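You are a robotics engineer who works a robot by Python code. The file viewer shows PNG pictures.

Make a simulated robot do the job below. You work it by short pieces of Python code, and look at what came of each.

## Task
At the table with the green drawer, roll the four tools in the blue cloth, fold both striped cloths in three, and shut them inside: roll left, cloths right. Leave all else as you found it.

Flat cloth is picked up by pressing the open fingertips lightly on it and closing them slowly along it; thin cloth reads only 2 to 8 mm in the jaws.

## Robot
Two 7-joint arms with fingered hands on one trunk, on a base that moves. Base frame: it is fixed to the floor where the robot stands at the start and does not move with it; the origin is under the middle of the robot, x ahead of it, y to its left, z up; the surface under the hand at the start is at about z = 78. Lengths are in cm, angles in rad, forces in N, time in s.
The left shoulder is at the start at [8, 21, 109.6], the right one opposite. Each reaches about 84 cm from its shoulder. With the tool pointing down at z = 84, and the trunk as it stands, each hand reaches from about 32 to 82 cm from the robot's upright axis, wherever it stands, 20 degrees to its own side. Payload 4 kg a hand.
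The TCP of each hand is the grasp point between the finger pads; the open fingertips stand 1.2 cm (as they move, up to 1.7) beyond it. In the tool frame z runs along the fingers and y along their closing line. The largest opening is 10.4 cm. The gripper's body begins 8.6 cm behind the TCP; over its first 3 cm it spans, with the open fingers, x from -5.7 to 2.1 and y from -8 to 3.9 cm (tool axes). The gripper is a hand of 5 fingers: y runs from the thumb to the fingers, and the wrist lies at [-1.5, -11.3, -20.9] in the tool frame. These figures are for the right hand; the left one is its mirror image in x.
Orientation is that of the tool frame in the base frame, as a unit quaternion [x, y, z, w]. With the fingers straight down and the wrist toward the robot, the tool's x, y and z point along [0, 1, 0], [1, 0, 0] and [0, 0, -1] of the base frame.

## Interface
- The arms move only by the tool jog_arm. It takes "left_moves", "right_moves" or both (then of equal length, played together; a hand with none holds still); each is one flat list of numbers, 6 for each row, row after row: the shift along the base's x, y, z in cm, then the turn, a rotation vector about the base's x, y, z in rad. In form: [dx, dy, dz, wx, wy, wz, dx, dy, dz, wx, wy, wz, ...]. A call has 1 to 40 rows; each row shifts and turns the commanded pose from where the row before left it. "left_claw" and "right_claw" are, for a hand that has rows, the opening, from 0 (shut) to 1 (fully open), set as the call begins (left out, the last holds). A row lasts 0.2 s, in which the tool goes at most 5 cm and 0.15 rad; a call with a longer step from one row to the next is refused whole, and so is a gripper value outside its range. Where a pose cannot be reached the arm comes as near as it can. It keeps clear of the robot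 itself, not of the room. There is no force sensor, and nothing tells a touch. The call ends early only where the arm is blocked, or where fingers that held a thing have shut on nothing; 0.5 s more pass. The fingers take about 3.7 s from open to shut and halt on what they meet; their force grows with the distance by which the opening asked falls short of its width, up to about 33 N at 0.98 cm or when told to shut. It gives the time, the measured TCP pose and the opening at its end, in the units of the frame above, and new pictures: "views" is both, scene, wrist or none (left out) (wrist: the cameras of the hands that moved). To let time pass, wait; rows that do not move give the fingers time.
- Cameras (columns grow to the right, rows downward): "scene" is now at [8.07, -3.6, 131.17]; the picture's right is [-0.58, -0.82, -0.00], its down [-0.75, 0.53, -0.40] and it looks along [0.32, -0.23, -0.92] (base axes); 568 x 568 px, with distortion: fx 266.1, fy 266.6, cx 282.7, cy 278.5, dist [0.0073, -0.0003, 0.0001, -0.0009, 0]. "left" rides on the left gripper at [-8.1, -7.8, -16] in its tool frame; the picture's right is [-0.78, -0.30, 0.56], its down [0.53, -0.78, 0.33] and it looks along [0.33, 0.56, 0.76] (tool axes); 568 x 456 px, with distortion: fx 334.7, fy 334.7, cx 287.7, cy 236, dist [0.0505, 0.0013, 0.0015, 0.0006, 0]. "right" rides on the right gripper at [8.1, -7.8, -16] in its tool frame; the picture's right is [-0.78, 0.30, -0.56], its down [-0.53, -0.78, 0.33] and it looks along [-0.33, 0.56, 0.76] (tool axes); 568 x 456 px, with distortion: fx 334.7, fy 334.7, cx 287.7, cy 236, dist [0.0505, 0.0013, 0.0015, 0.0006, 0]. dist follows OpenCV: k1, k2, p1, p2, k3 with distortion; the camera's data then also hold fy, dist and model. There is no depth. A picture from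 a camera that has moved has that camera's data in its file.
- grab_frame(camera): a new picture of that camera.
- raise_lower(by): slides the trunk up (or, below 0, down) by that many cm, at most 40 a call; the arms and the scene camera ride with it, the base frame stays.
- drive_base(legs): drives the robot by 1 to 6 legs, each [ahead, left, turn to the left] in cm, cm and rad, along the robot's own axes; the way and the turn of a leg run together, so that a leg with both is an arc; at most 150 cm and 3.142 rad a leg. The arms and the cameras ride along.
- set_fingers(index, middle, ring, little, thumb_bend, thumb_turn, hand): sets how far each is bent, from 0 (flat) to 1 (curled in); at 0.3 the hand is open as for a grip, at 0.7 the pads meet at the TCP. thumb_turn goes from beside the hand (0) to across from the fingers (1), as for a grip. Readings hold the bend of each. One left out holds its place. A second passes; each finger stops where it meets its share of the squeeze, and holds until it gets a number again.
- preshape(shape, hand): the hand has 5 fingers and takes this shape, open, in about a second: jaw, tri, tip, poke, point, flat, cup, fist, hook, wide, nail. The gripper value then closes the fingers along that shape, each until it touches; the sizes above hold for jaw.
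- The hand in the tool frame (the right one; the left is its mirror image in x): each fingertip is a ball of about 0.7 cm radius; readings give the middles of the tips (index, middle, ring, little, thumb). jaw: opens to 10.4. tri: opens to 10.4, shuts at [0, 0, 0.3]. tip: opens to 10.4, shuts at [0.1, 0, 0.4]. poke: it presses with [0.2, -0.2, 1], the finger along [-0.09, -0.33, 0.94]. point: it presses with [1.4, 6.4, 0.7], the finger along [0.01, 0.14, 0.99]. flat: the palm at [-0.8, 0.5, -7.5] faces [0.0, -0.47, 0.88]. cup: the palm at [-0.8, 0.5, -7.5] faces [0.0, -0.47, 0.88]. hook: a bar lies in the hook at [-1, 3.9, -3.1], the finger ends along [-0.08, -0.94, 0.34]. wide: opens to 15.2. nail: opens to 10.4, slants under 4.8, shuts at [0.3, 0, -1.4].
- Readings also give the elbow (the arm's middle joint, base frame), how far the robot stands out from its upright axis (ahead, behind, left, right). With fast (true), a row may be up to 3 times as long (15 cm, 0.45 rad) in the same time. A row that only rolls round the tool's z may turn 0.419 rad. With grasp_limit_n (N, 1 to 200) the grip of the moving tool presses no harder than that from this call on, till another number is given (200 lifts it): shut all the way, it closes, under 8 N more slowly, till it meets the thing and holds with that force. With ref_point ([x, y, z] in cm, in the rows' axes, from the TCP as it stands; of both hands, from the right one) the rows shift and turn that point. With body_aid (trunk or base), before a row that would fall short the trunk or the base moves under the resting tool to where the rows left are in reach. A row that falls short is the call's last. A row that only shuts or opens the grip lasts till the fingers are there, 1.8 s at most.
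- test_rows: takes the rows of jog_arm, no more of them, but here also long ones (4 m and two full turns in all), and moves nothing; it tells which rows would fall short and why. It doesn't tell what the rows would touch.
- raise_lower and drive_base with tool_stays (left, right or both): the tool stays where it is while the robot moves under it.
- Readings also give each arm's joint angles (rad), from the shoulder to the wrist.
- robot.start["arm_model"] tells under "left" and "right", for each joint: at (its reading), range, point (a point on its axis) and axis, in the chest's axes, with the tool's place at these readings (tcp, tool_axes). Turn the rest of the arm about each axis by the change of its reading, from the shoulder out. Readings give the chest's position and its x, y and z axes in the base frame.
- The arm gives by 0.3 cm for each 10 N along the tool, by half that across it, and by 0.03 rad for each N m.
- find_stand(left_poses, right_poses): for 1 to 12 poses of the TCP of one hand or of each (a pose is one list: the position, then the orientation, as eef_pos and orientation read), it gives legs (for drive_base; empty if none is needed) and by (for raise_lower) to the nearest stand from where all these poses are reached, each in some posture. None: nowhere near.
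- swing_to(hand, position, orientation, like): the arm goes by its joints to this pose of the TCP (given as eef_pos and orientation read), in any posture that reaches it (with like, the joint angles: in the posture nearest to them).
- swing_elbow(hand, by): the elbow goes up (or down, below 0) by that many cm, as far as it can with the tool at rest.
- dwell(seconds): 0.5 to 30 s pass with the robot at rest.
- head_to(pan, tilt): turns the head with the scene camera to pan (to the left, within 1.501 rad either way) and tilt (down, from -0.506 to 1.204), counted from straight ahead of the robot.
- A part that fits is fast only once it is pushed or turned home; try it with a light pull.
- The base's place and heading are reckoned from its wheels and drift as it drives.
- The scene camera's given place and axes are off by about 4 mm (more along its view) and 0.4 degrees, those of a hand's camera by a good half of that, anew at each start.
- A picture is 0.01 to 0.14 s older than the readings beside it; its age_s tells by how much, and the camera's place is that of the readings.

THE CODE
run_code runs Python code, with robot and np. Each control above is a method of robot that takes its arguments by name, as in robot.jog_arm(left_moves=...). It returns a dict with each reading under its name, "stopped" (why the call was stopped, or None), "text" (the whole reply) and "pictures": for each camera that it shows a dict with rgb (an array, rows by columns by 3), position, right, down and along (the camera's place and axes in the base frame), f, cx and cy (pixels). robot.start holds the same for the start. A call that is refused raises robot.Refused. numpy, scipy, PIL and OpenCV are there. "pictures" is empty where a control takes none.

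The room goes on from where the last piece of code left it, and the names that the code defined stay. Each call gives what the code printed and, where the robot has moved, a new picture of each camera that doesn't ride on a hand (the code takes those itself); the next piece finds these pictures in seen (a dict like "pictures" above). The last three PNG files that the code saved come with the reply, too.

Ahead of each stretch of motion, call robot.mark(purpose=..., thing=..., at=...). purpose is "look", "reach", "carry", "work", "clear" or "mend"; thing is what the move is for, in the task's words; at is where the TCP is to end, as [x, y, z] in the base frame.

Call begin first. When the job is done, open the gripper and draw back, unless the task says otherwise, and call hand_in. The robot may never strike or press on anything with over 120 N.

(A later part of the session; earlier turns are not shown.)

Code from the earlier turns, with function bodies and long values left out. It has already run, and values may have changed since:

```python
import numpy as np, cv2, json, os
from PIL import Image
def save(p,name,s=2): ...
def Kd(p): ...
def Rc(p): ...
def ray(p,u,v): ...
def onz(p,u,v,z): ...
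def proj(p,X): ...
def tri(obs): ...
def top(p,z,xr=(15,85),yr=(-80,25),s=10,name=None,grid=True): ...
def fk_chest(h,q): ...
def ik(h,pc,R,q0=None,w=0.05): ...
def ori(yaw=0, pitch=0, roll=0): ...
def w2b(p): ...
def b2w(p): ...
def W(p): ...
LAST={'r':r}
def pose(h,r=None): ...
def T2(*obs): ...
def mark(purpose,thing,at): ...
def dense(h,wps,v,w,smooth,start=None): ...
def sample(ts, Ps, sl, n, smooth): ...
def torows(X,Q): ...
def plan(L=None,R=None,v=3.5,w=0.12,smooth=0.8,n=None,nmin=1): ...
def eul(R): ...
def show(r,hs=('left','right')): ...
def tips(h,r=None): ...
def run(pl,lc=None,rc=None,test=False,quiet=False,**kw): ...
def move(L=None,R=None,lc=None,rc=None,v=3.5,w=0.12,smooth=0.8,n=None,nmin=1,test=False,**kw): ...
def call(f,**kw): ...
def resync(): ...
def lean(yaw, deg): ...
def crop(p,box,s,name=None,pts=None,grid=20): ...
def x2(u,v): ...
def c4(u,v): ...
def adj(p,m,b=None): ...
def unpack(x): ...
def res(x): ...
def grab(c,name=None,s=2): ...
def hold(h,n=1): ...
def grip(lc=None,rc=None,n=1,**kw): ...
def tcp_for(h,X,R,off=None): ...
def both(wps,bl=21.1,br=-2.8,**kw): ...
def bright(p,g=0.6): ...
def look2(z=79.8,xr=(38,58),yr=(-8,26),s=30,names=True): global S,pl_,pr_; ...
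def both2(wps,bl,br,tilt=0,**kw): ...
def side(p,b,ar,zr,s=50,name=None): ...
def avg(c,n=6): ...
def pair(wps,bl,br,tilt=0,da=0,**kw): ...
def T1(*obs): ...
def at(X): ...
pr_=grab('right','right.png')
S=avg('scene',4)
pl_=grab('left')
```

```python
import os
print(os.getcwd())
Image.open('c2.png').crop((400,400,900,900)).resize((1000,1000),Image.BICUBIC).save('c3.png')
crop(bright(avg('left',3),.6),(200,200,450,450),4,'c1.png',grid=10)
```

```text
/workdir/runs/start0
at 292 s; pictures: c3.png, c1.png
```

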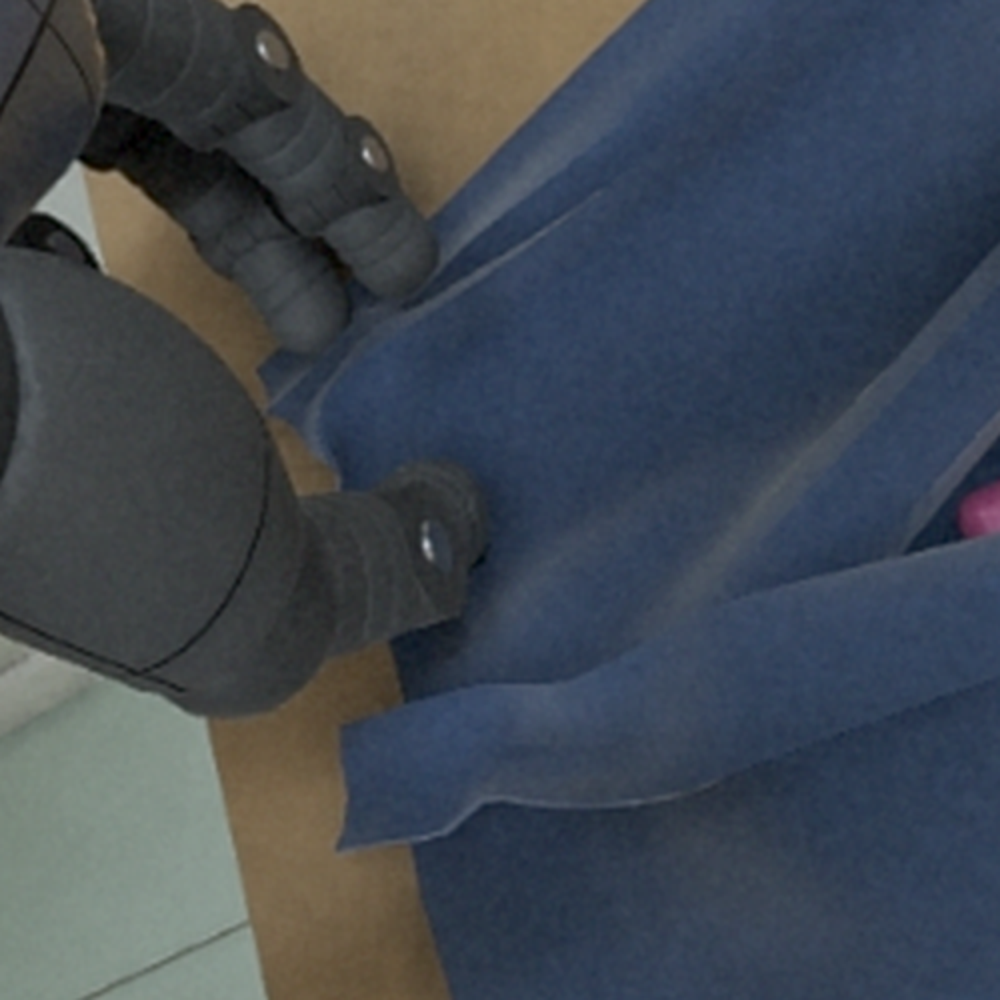

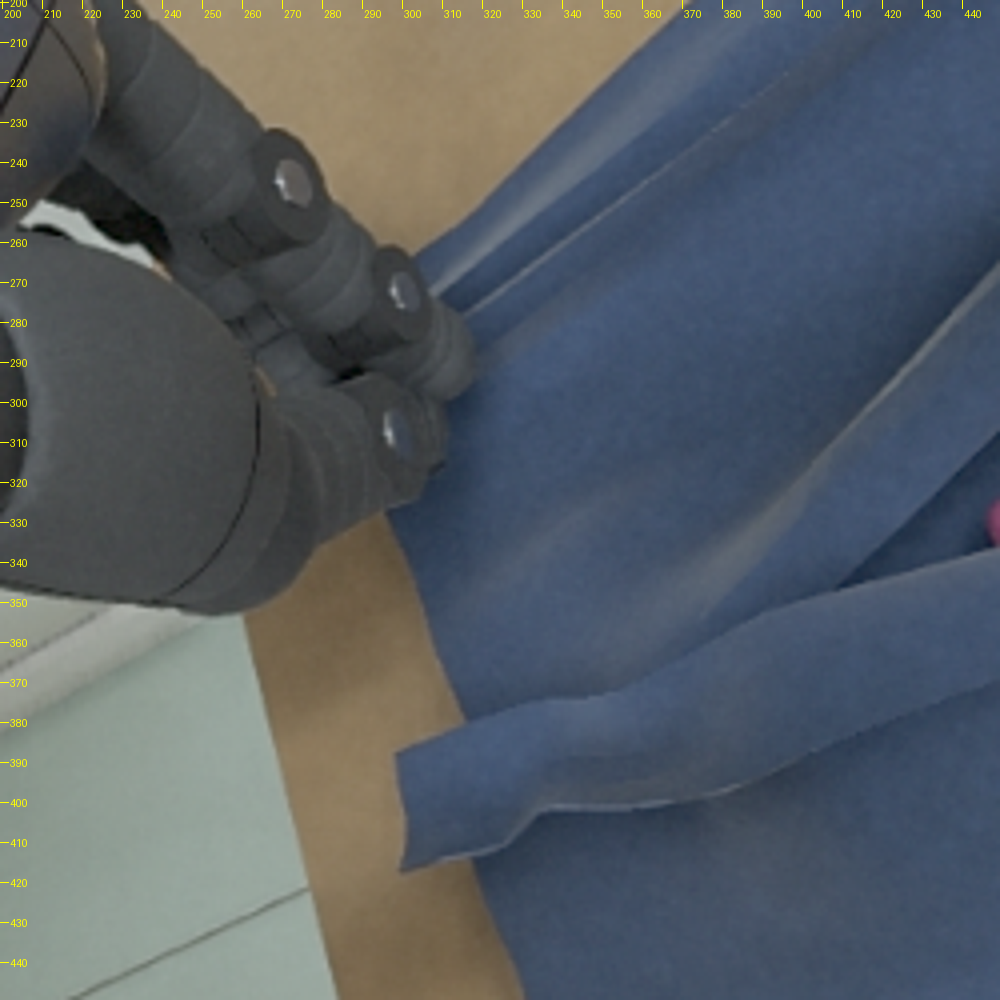

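```python
def ydiff(h):
    f=np.array(LAST['r'][h+'_fingertips']); return round(float((f[0,1]+f[1,1])/2-f[4,1]),2)
mark('mend','blue cloth',(53.3,19.3,78.9))
move(L=[((53.4,19.3,80.9),ori(0,1,-1))],lc=2.8,n=5)
move(L=[((53.4,19.3,78.85),ori(0,1,-1))],v=0.8,smooth=0.5)
pl_=grab('left'); crop(bright(pl_,.6),(200,200,450,450),4,'c1.png',grid=10)
move(L=[((53.4,19.3,78.9),None)],lc=0,n=9,grasp_limit_n=6)
print(ydiff('left'),ydiff('right'))
pl_=grab('left'); crop(bright(pl_,.6),(200,200,450,450),4,'c2.png',grid=10)
```

```text
left at [53.18 19.26 81.09] cmd-err [-0.22 -0.04  0.19] ypr [ 0.1  0.9 -1.2] rot-err 0.004 gap 2.85 tri elbow [13. 25. 92.] q [ 0.05  0.01 -0.18  1.84 -0.08 -1.19  0.16]
t 293.5 stopped None chest [  7.2   3.9 121.6]
left at [53.17 19.24 79.24] cmd-err [-0.23 -0.06  0.39] ypr [ 0.2  0.9 -1.2] rot-err 0.005 gap 2.92 tri elbow [13. 25. 92.] q [ 0.05 -0.01 -0.18  1.8  -0.08 -1.13  0.16]
t 294.5 stopped None chest [  7.1   3.9 121.6]
left at [53.26 19.25 79.36] cmd-err [-0.14 -0.05  0.46] ypr [ 0.2  0.9 -1.2] rot-err 0.005 gap 0.0 tri elbow [13. 25. 92.] q [ 0.05 -0.01 -0.18  1.8  -0.08 -1.13  0.16]
t 298.1 stopped None chest [  7.1   3.9 121.6]
1.07 1.04
at 298 s; pictures: scene, c1.png, c2.png
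```

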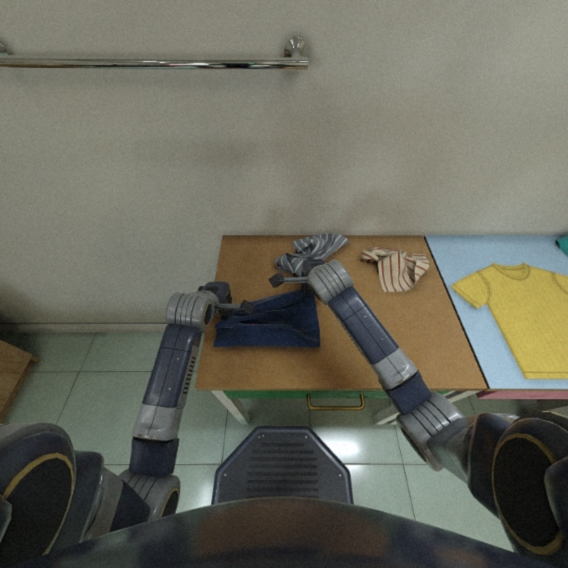

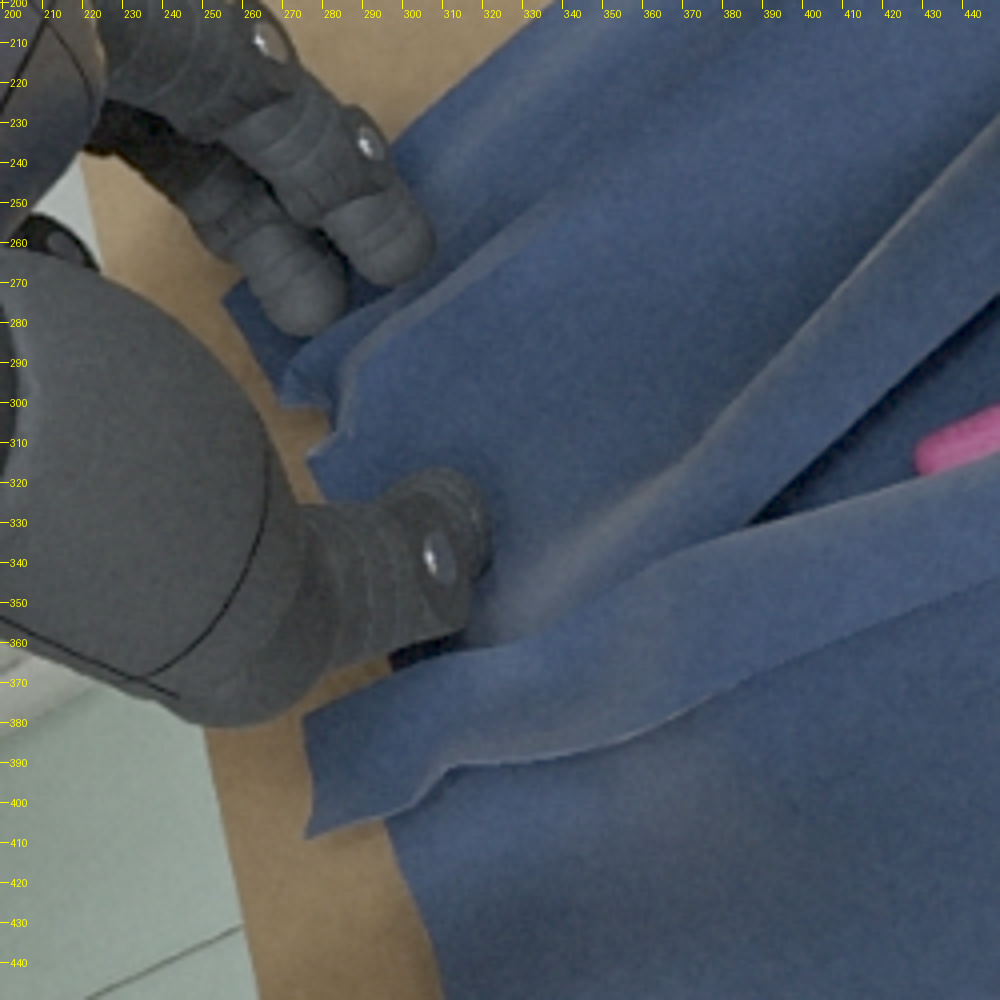

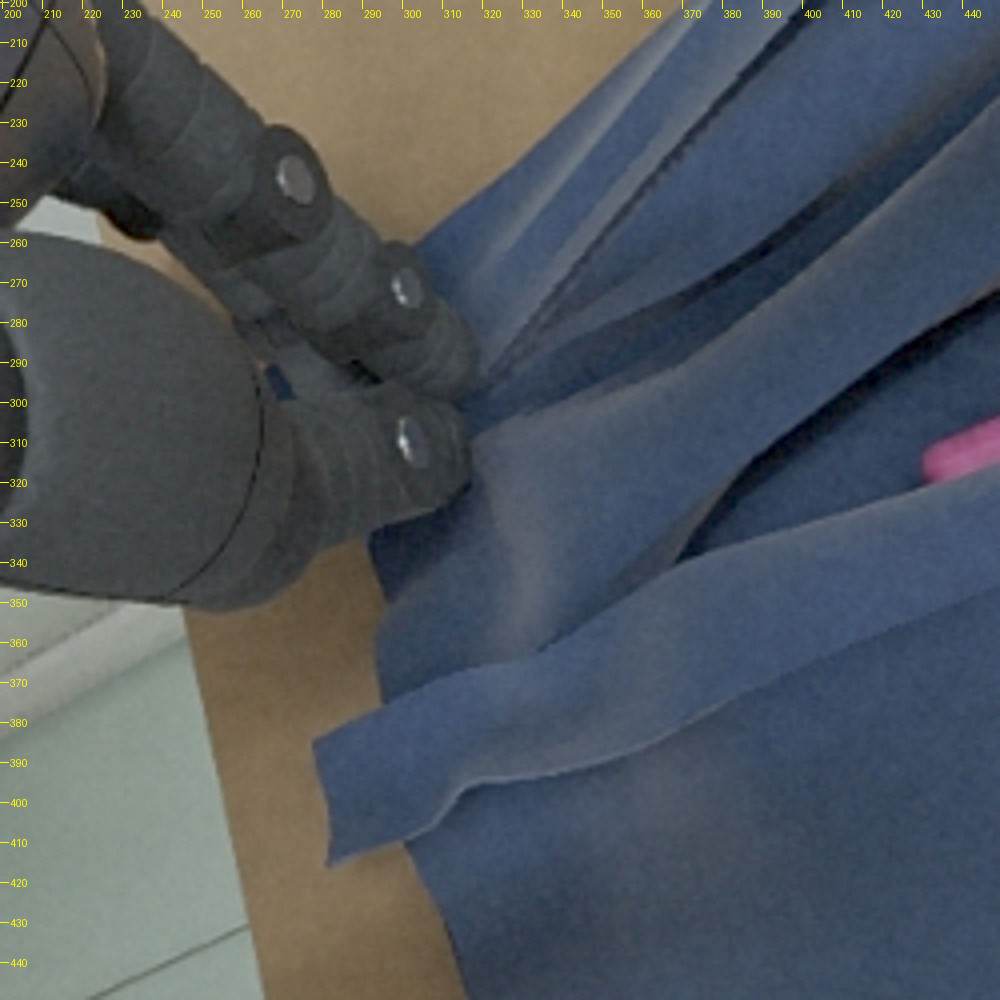

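```python
mark('work','blue cloth',(56,19.8,82.3))
move(L=[((53.8,19.5,80.8),ori(0,1,-1.5)),((56,19.8,82.3),ori(0,2,-2))],v=0.8,smooth=0.5)
print(ydiff('left'),ydiff('right'))
look2(z=79.5,xr=(40,64),yr=(-8,26))
S=avg('scene',4)
crop(bright(S,.6),(205,280,335,355),8,'c1.png',grid=10)
```

```text
left at [55.83 19.78 82.52] cmd-err [-0.17 -0.02  0.22] ypr [ 0.   1.7 -1.8] rot-err 0.007 gap 0.0 tri elbow [16. 25. 92.] q [ 0.06  0.1  -0.17  1.8  -0.04 -1.22  0.13]
t 300.0 stopped None chest [  7.3   3.9 121.6]
1.12 1.04
at 300 s; pictures: scene, right.png, tl.png, c1.png
```

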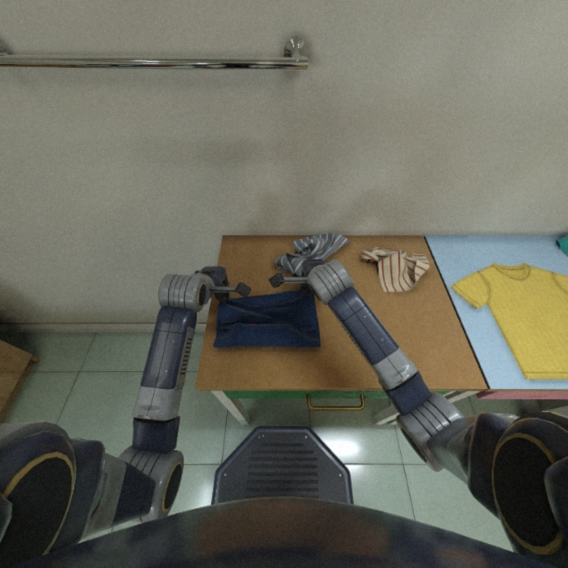

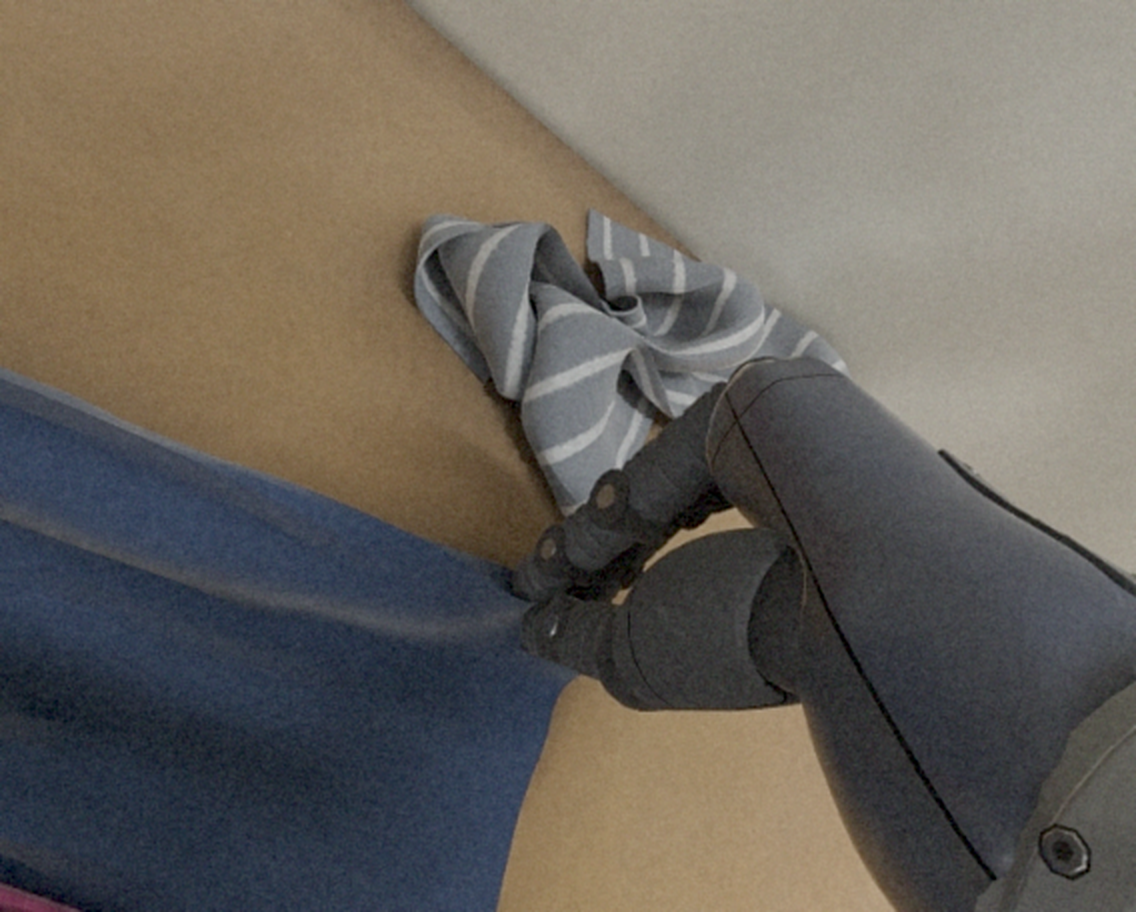

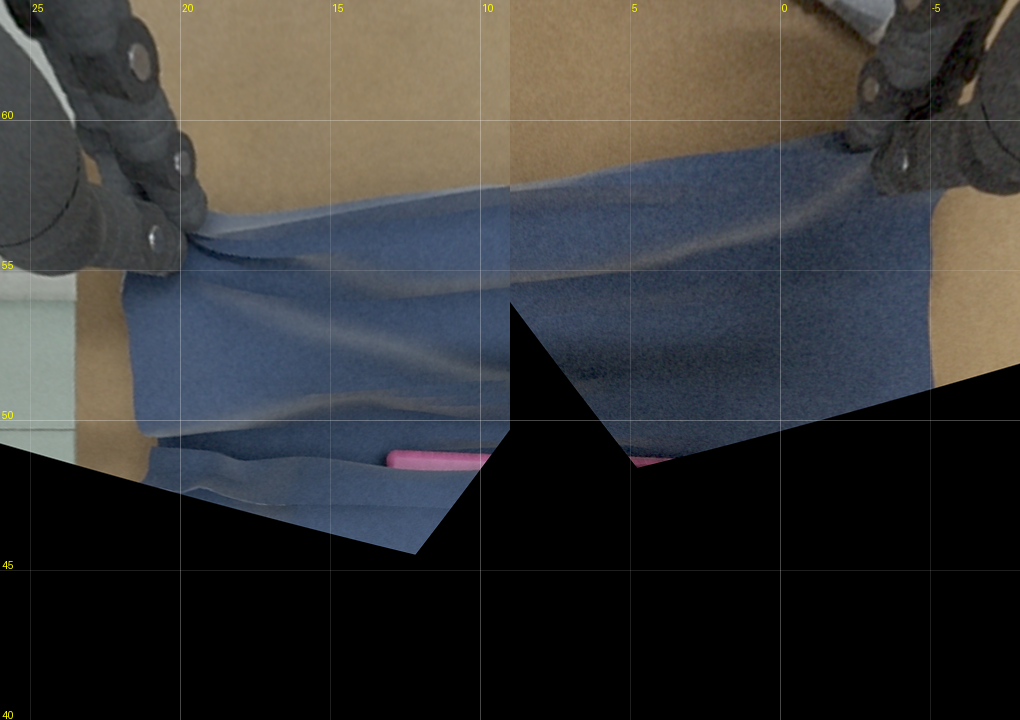

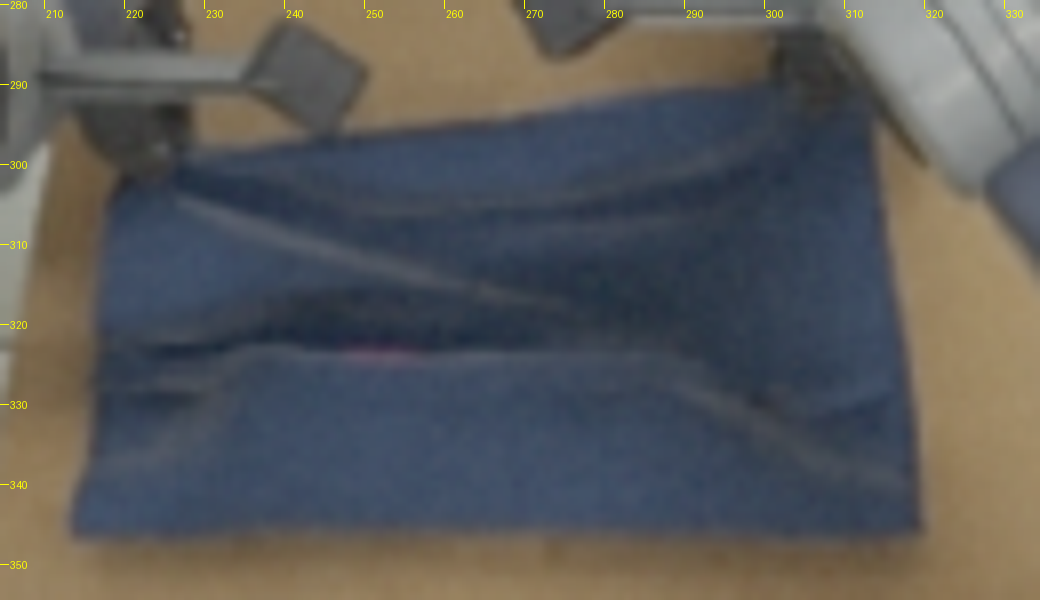

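```python
mark('work','blue cloth',(52.5,19.8,88))
move(L=[((57.3,19.8,83.2),ori(0,4,-2)),((56.2,19.8,85.6),ori(0,4,-2)),((52.5,19.7,88.0),ori(0,4,-2))],
     R=[((58.7,-3.1,83.4),ori(0,4,2)),((56.8,-3.2,86.2),ori(0,4,2)),((52.8,-3.3,88.8),ori(0,4,2))],v=1.0,smooth=0.5)
print(ydiff('left'),ydiff('right'))
look2(z=79.5,xr=(40,64),yr=(-8,26))
S=avg('scene',4)
crop(bright(S,.6),(205,280,335,355),8,'c1.png',grid=10)
save(bright(pl_,.7),'left.png'); save(bright(pr_,.65),'right.png')
```

```text
left at [52.31 19.66 88.17] cmd-err [-0.19 -0.04  0.17] ypr [ 0.1  3.8 -2.1] rot-err 0.004 gap 0.0 tri elbow [15. 25. 92.] q [ 0.05  0.05 -0.17  2.04 -0.05 -1.38  0.14]
right at [52.63 -3.3  88.84] cmd-err [-0.17  0.    0.04] ypr [-0.   3.9  1.8] rot-err 0.005 gap 0.0 tri elbow [ 20. -21.  92.] q [ 0.34  0.24 -0.89  1.96 -0.17 -1.48  0.56]
t 302.8 stopped None chest [  7.2   3.9 121.6]
1.12 1.04
at 303 s; pictures: scene, c1.png, left.png, right.png
```

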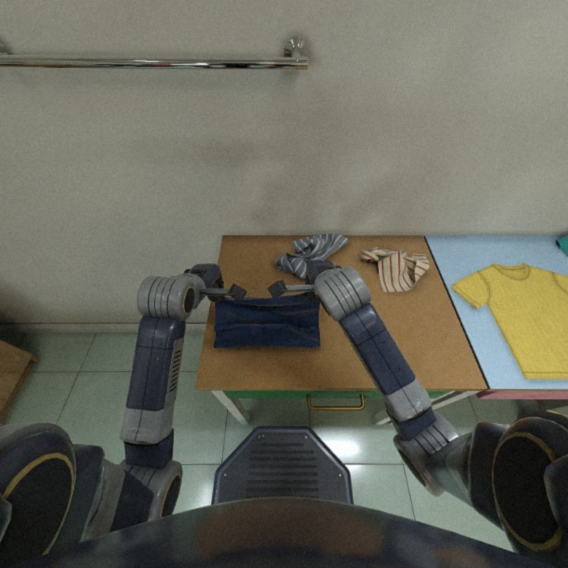

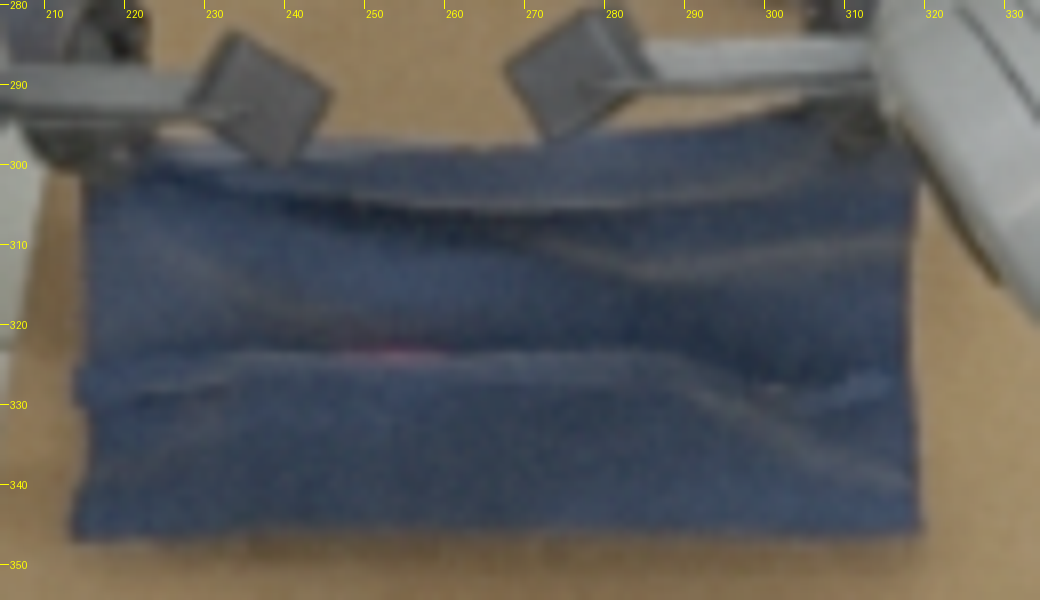

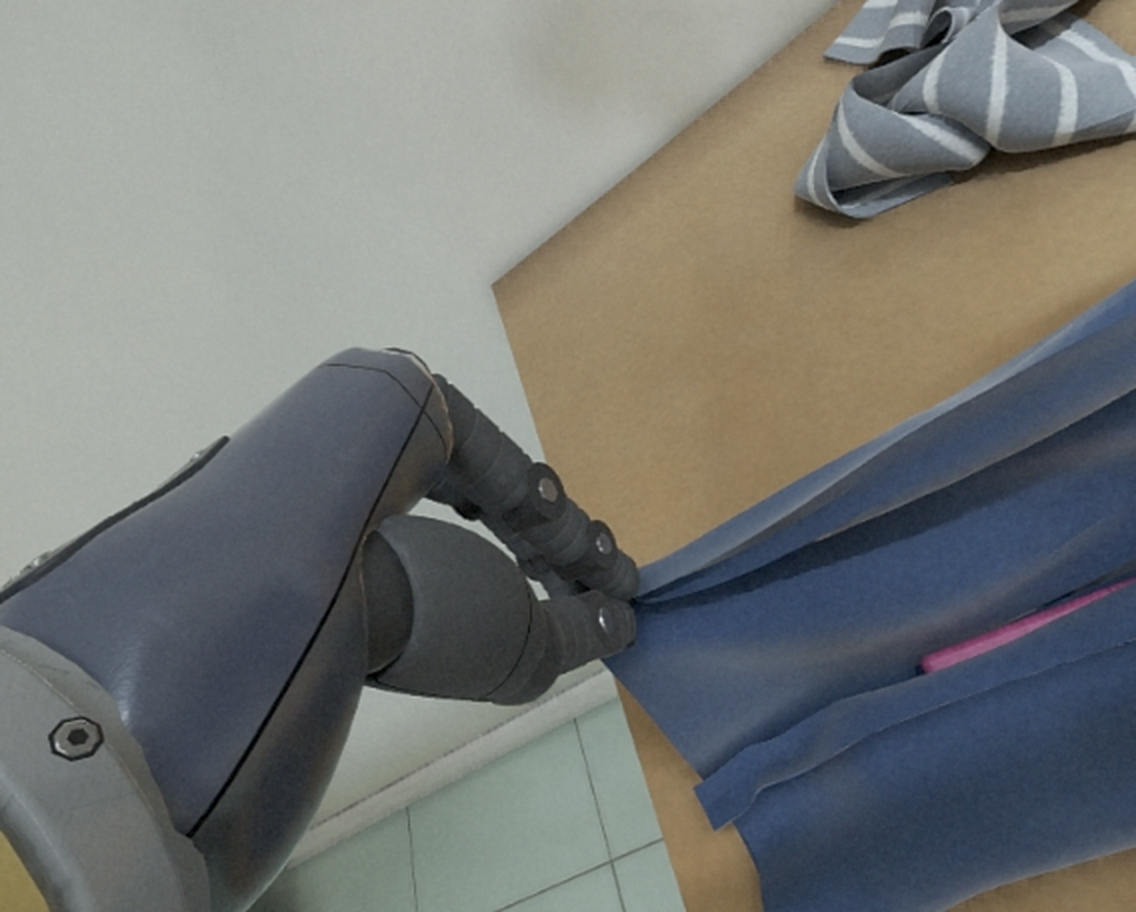

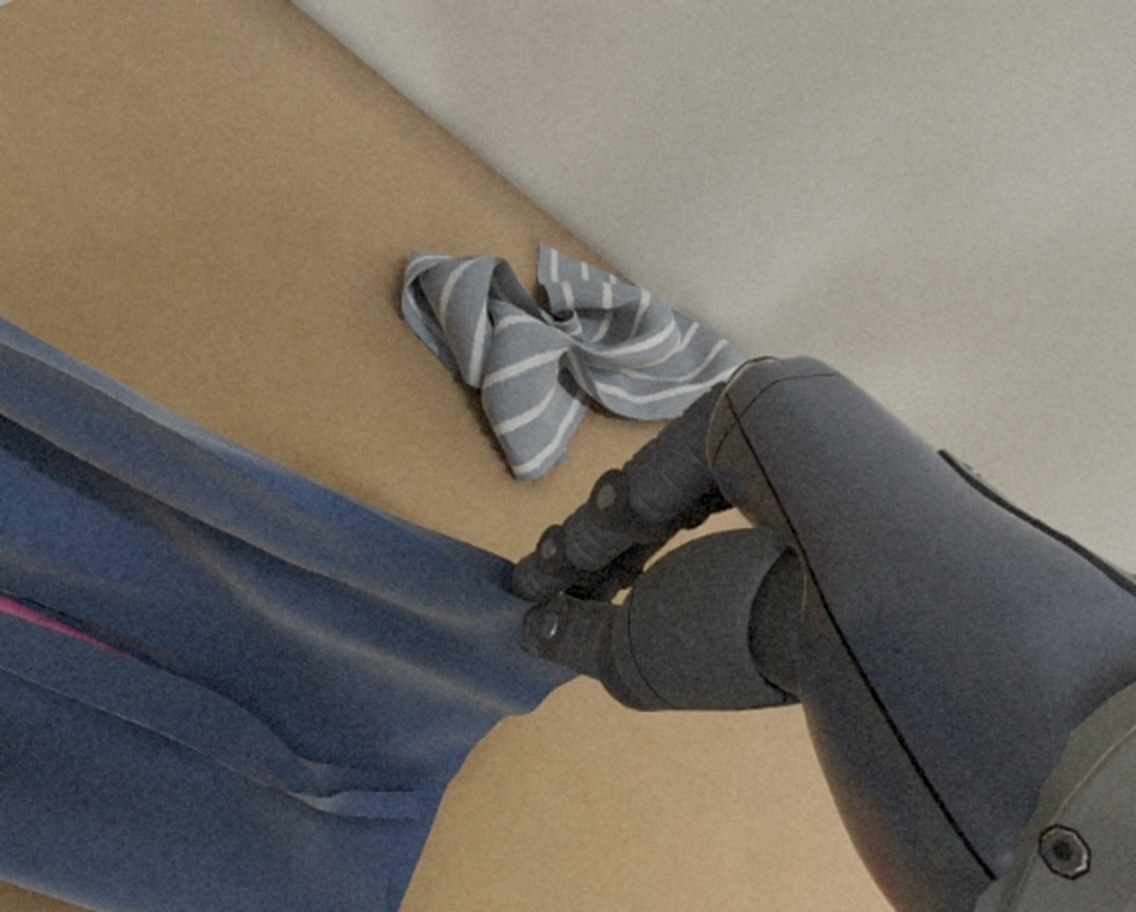

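```python
mark('work','blue cloth',(41.2,19.7,83))
move(L=[((48.8,19.7,88.6),ori(0,8,-2)),((44.6,19.7,87.4),ori(0,14,-2)),((41.3,19.7,83.6),ori(0,20,-2))],
     R=[((48.8,-3.3,90.2),ori(0,8,2)),((43.8,-3.4,88.8),ori(0,14,2)),((39.8,-3.5,84.2),ori(0,20,2))],v=1.3,smooth=0.5,test=True)
```

```text
13 rows: every row is in reach
left fingertips at the last pose, as now bent (base frame): [[45.2, 3.7, 83.6], [45.9, 5.0, 83.4], [43.7, 8.0, 89.8], [44.0, 9.2, 90.2], [44.6, 4.7, 83.1]]
right fingertips at the last pose, as now bent (base frame): [[36.7, -16.0, 84.0], [36.2, -17.7, 83.9], [32.6, -18.4, 90.2], [32.0, -19.4, 90.5], [35.5, -16.5, 83.6]]
at 303 s; pictures: scene
```

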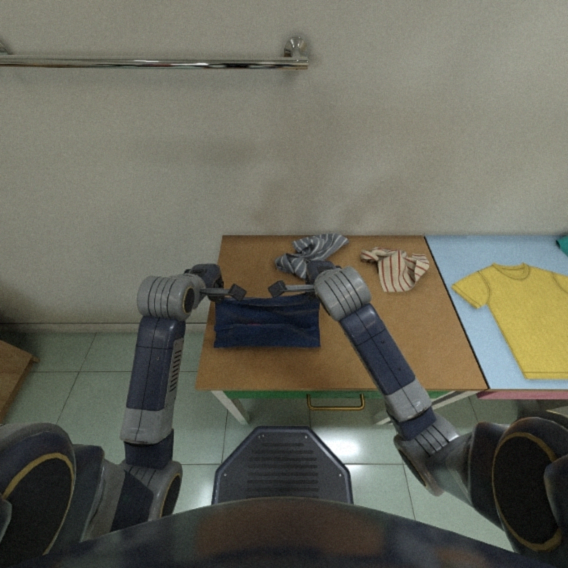

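```python
move(L=[((48.8,19.7,88.6),ori(0,7,-2)),((44.6,19.7,87.4),ori(0,11,-2)),((41.3,19.7,83.6),ori(0,15,-2))],
     R=[((48.8,-3.3,90.2),ori(0,7,2)),((43.8,-3.4,88.8),ori(0,11,2)),((39.8,-3.5,84.2),ori(0,15,2))],v=1.3,smooth=0.5)
print(ydiff('left'),ydiff('right'))
look2(z=80.5,xr=(34,56),yr=(-8,26))
```

```text
left at [41.1  19.66 83.87] cmd-err [-0.2  -0.04  0.27] ypr [ 0.  14.8 -2.1] rot-err 0.004 gap 0.0 tri elbow [-5. 25. 99.] q [ 0.02 -0.67 -0.16  2.23 -0.2  -0.66  0.18]
right at [39.63 -3.51 84.25] cmd-err [-0.17 -0.01  0.05] ypr [ 0.1 15.   2.1] rot-err 0.003 gap 0.0 tri elbow [ -6. -14. 100.] q [ 0.21 -0.71 -0.64  2.16 -0.73 -0.7   0.48]
t 306.7 stopped None chest [  7.    3.9 121.6]
1.12 1.04
at 307 s; pictures: scene, left.png, right.png, tl.png
```

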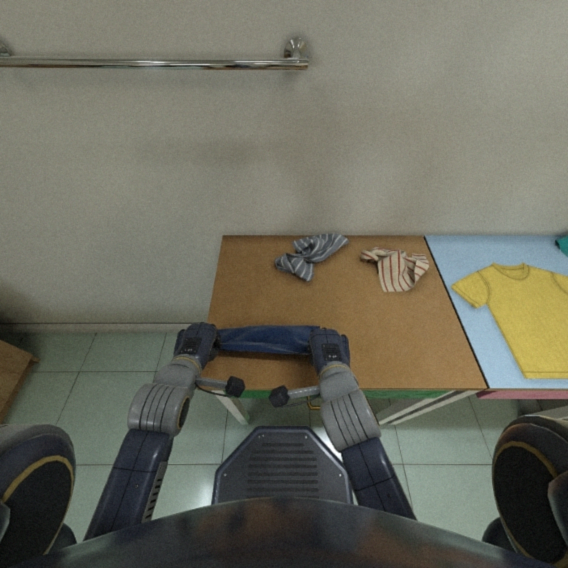

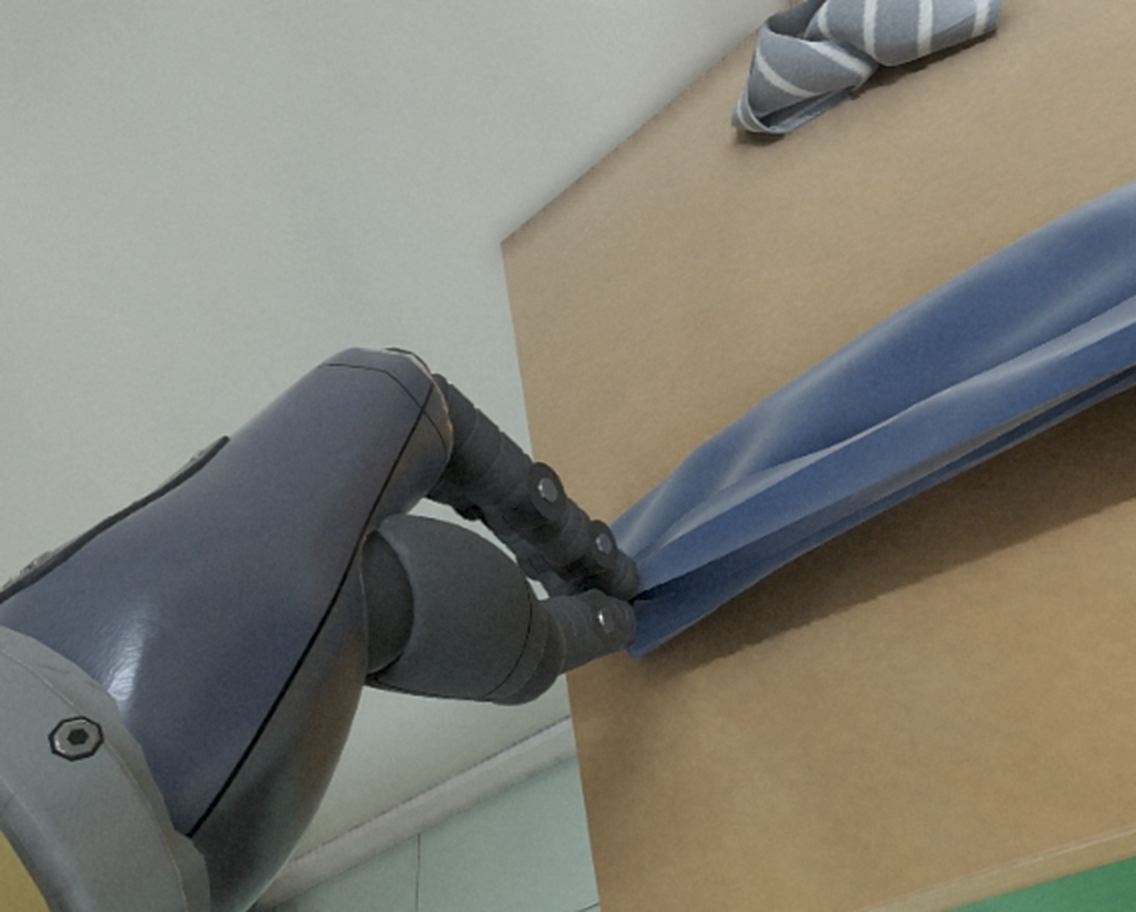

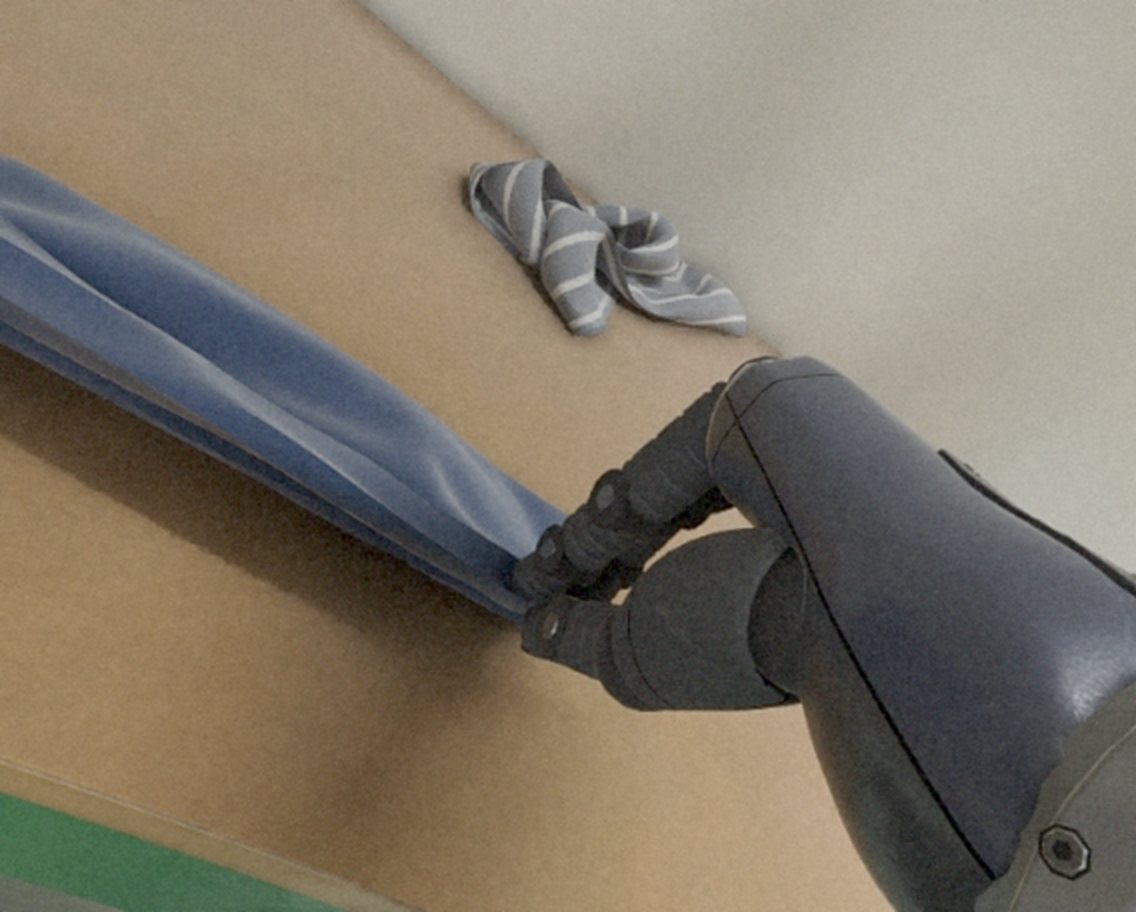

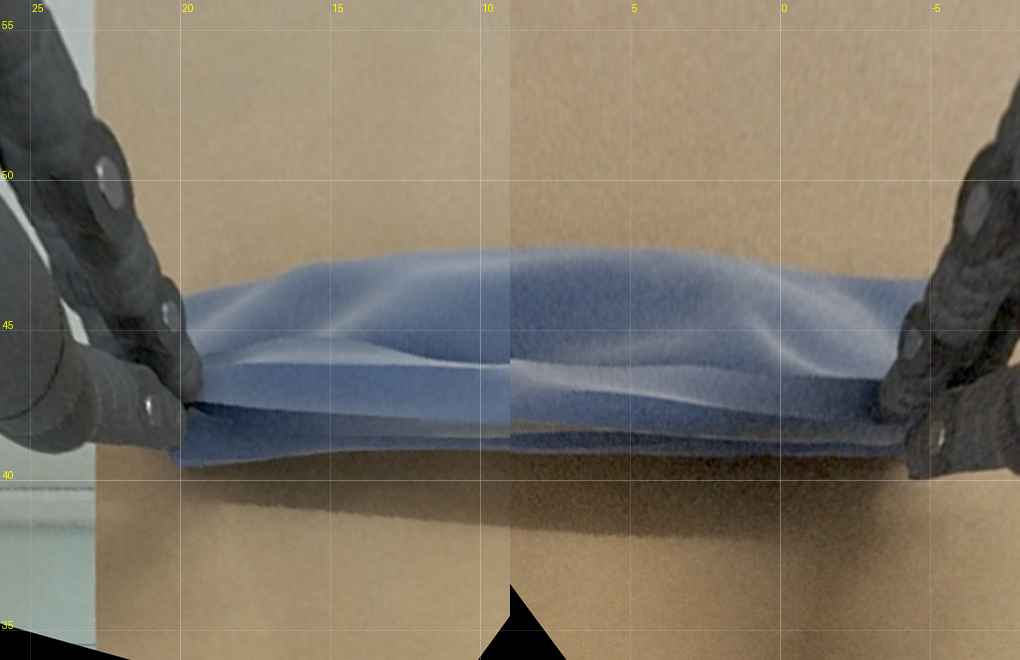

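```python
move(L=[((40.6,19.7,81.6),ori(0,9,-2)),((40.8,19.7,79.7),ori(0,3,-2))],
     R=[((38.9,-3.5,81.8),ori(0,9,2)),((39.0,-3.5,79.7),ori(0,3,2))],v=0.9,smooth=0.5)
look2(z=79.5,xr=(33,55),yr=(-8,26))
```

```text
left at [40.64 19.61 79.94] cmd-err [-0.16 -0.09  0.24] ypr [ 0.1  3.  -2. ] rot-err 0.003 gap 0.0 tri elbow [-2. 25. 97.] q [ 0.02 -0.52 -0.14  2.14 -0.13 -0.93  0.14]
right at [38.89 -3.51 79.74] cmd-err [-0.11 -0.01  0.04] ypr [-0.3  3.1  2. ] rot-err 0.005 gap 0.0 tri elbow [ -2. -14.  97.] q [ 0.25 -0.57 -0.64  2.08 -0.54 -0.92  0.38]
t 308.9 stopped None chest [  7.1   3.9 121.6]
at 309 s; pictures: scene, left.png, right.png, tl.png
```

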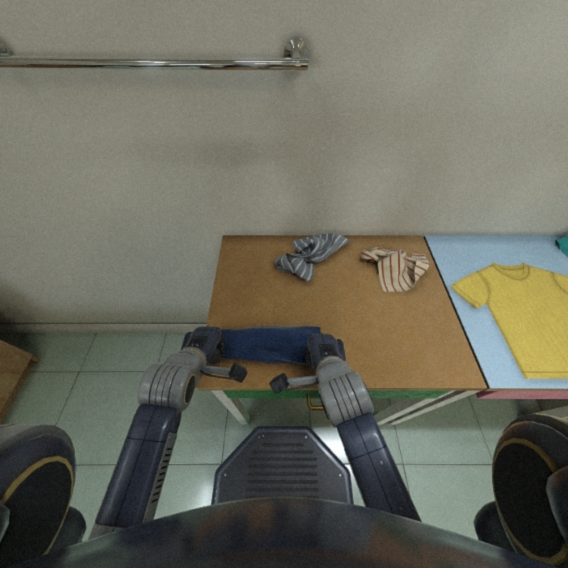

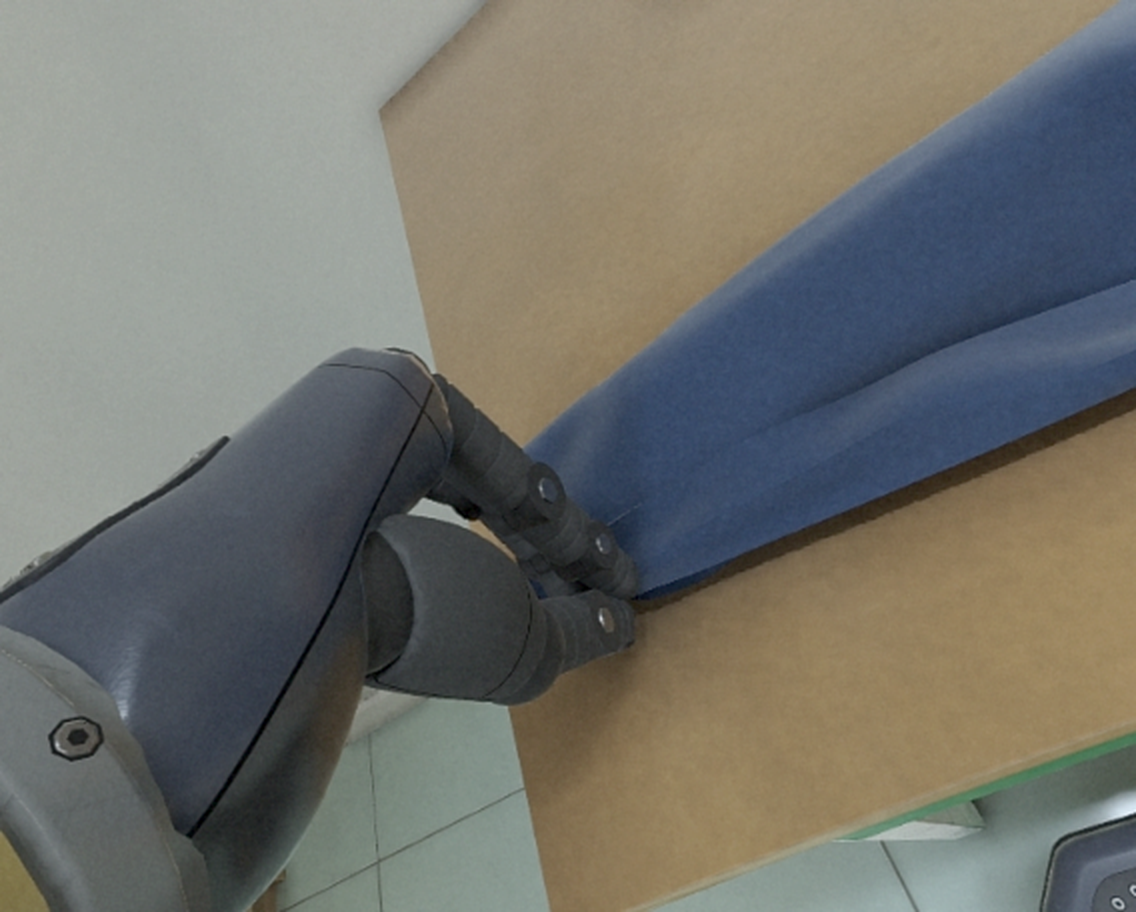

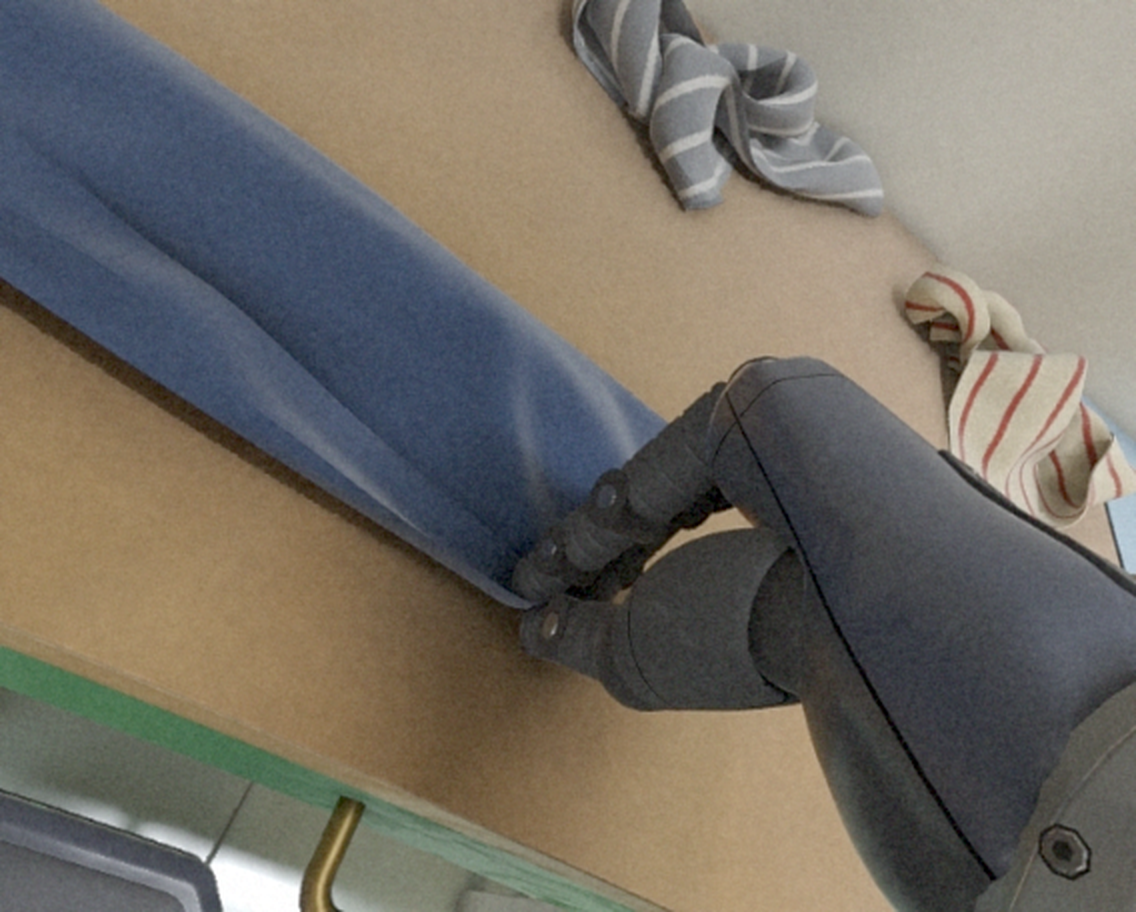

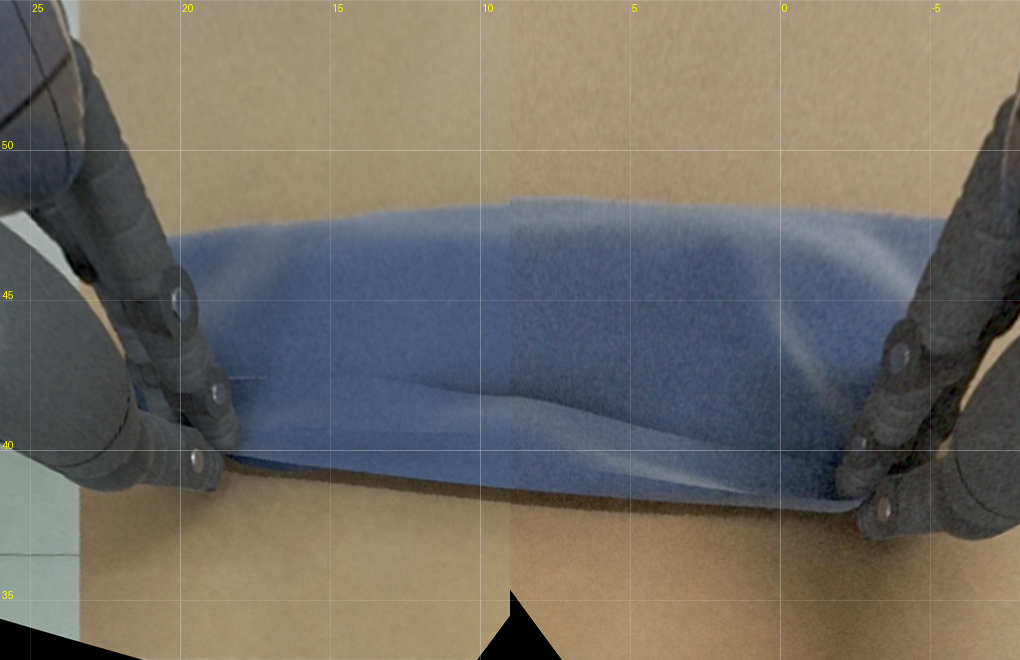

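```python
mark('work','blue cloth',(37.5,19.7,79.4))
move(L=[((38.0,19.7,79.35),ori(0,0,-2))],R=[((36.6,-3.5,79.5),ori(0,0,2))],lc=1.8,rc=1.8,n=7,smooth=0.5)
look2(z=79.0,xr=(33,55),yr=(-8,26))
```

```text
left at [37.85 19.66 79.59] cmd-err [-0.15 -0.04  0.24] ypr [ 0.2 -0.1 -2. ] rot-err 0.004 gap 1.94 tri elbow [-3. 25. 98.] q [ 0.01 -0.59 -0.14  2.18 -0.13 -0.95  0.14]
right at [36.45 -3.51 79.61] cmd-err [-0.15 -0.01  0.11] ypr [ 0.  -0.1  2. ] rot-err 0.002 gap 1.89 tri elbow [ -4. -14.  98.] q [ 0.23 -0.63 -0.63  2.11 -0.54 -0.96  0.37]
t 310.8 stopped None chest [  7.    3.9 121.6]
at 311 s; pictures: scene, left.png, right.png, tl.png
```

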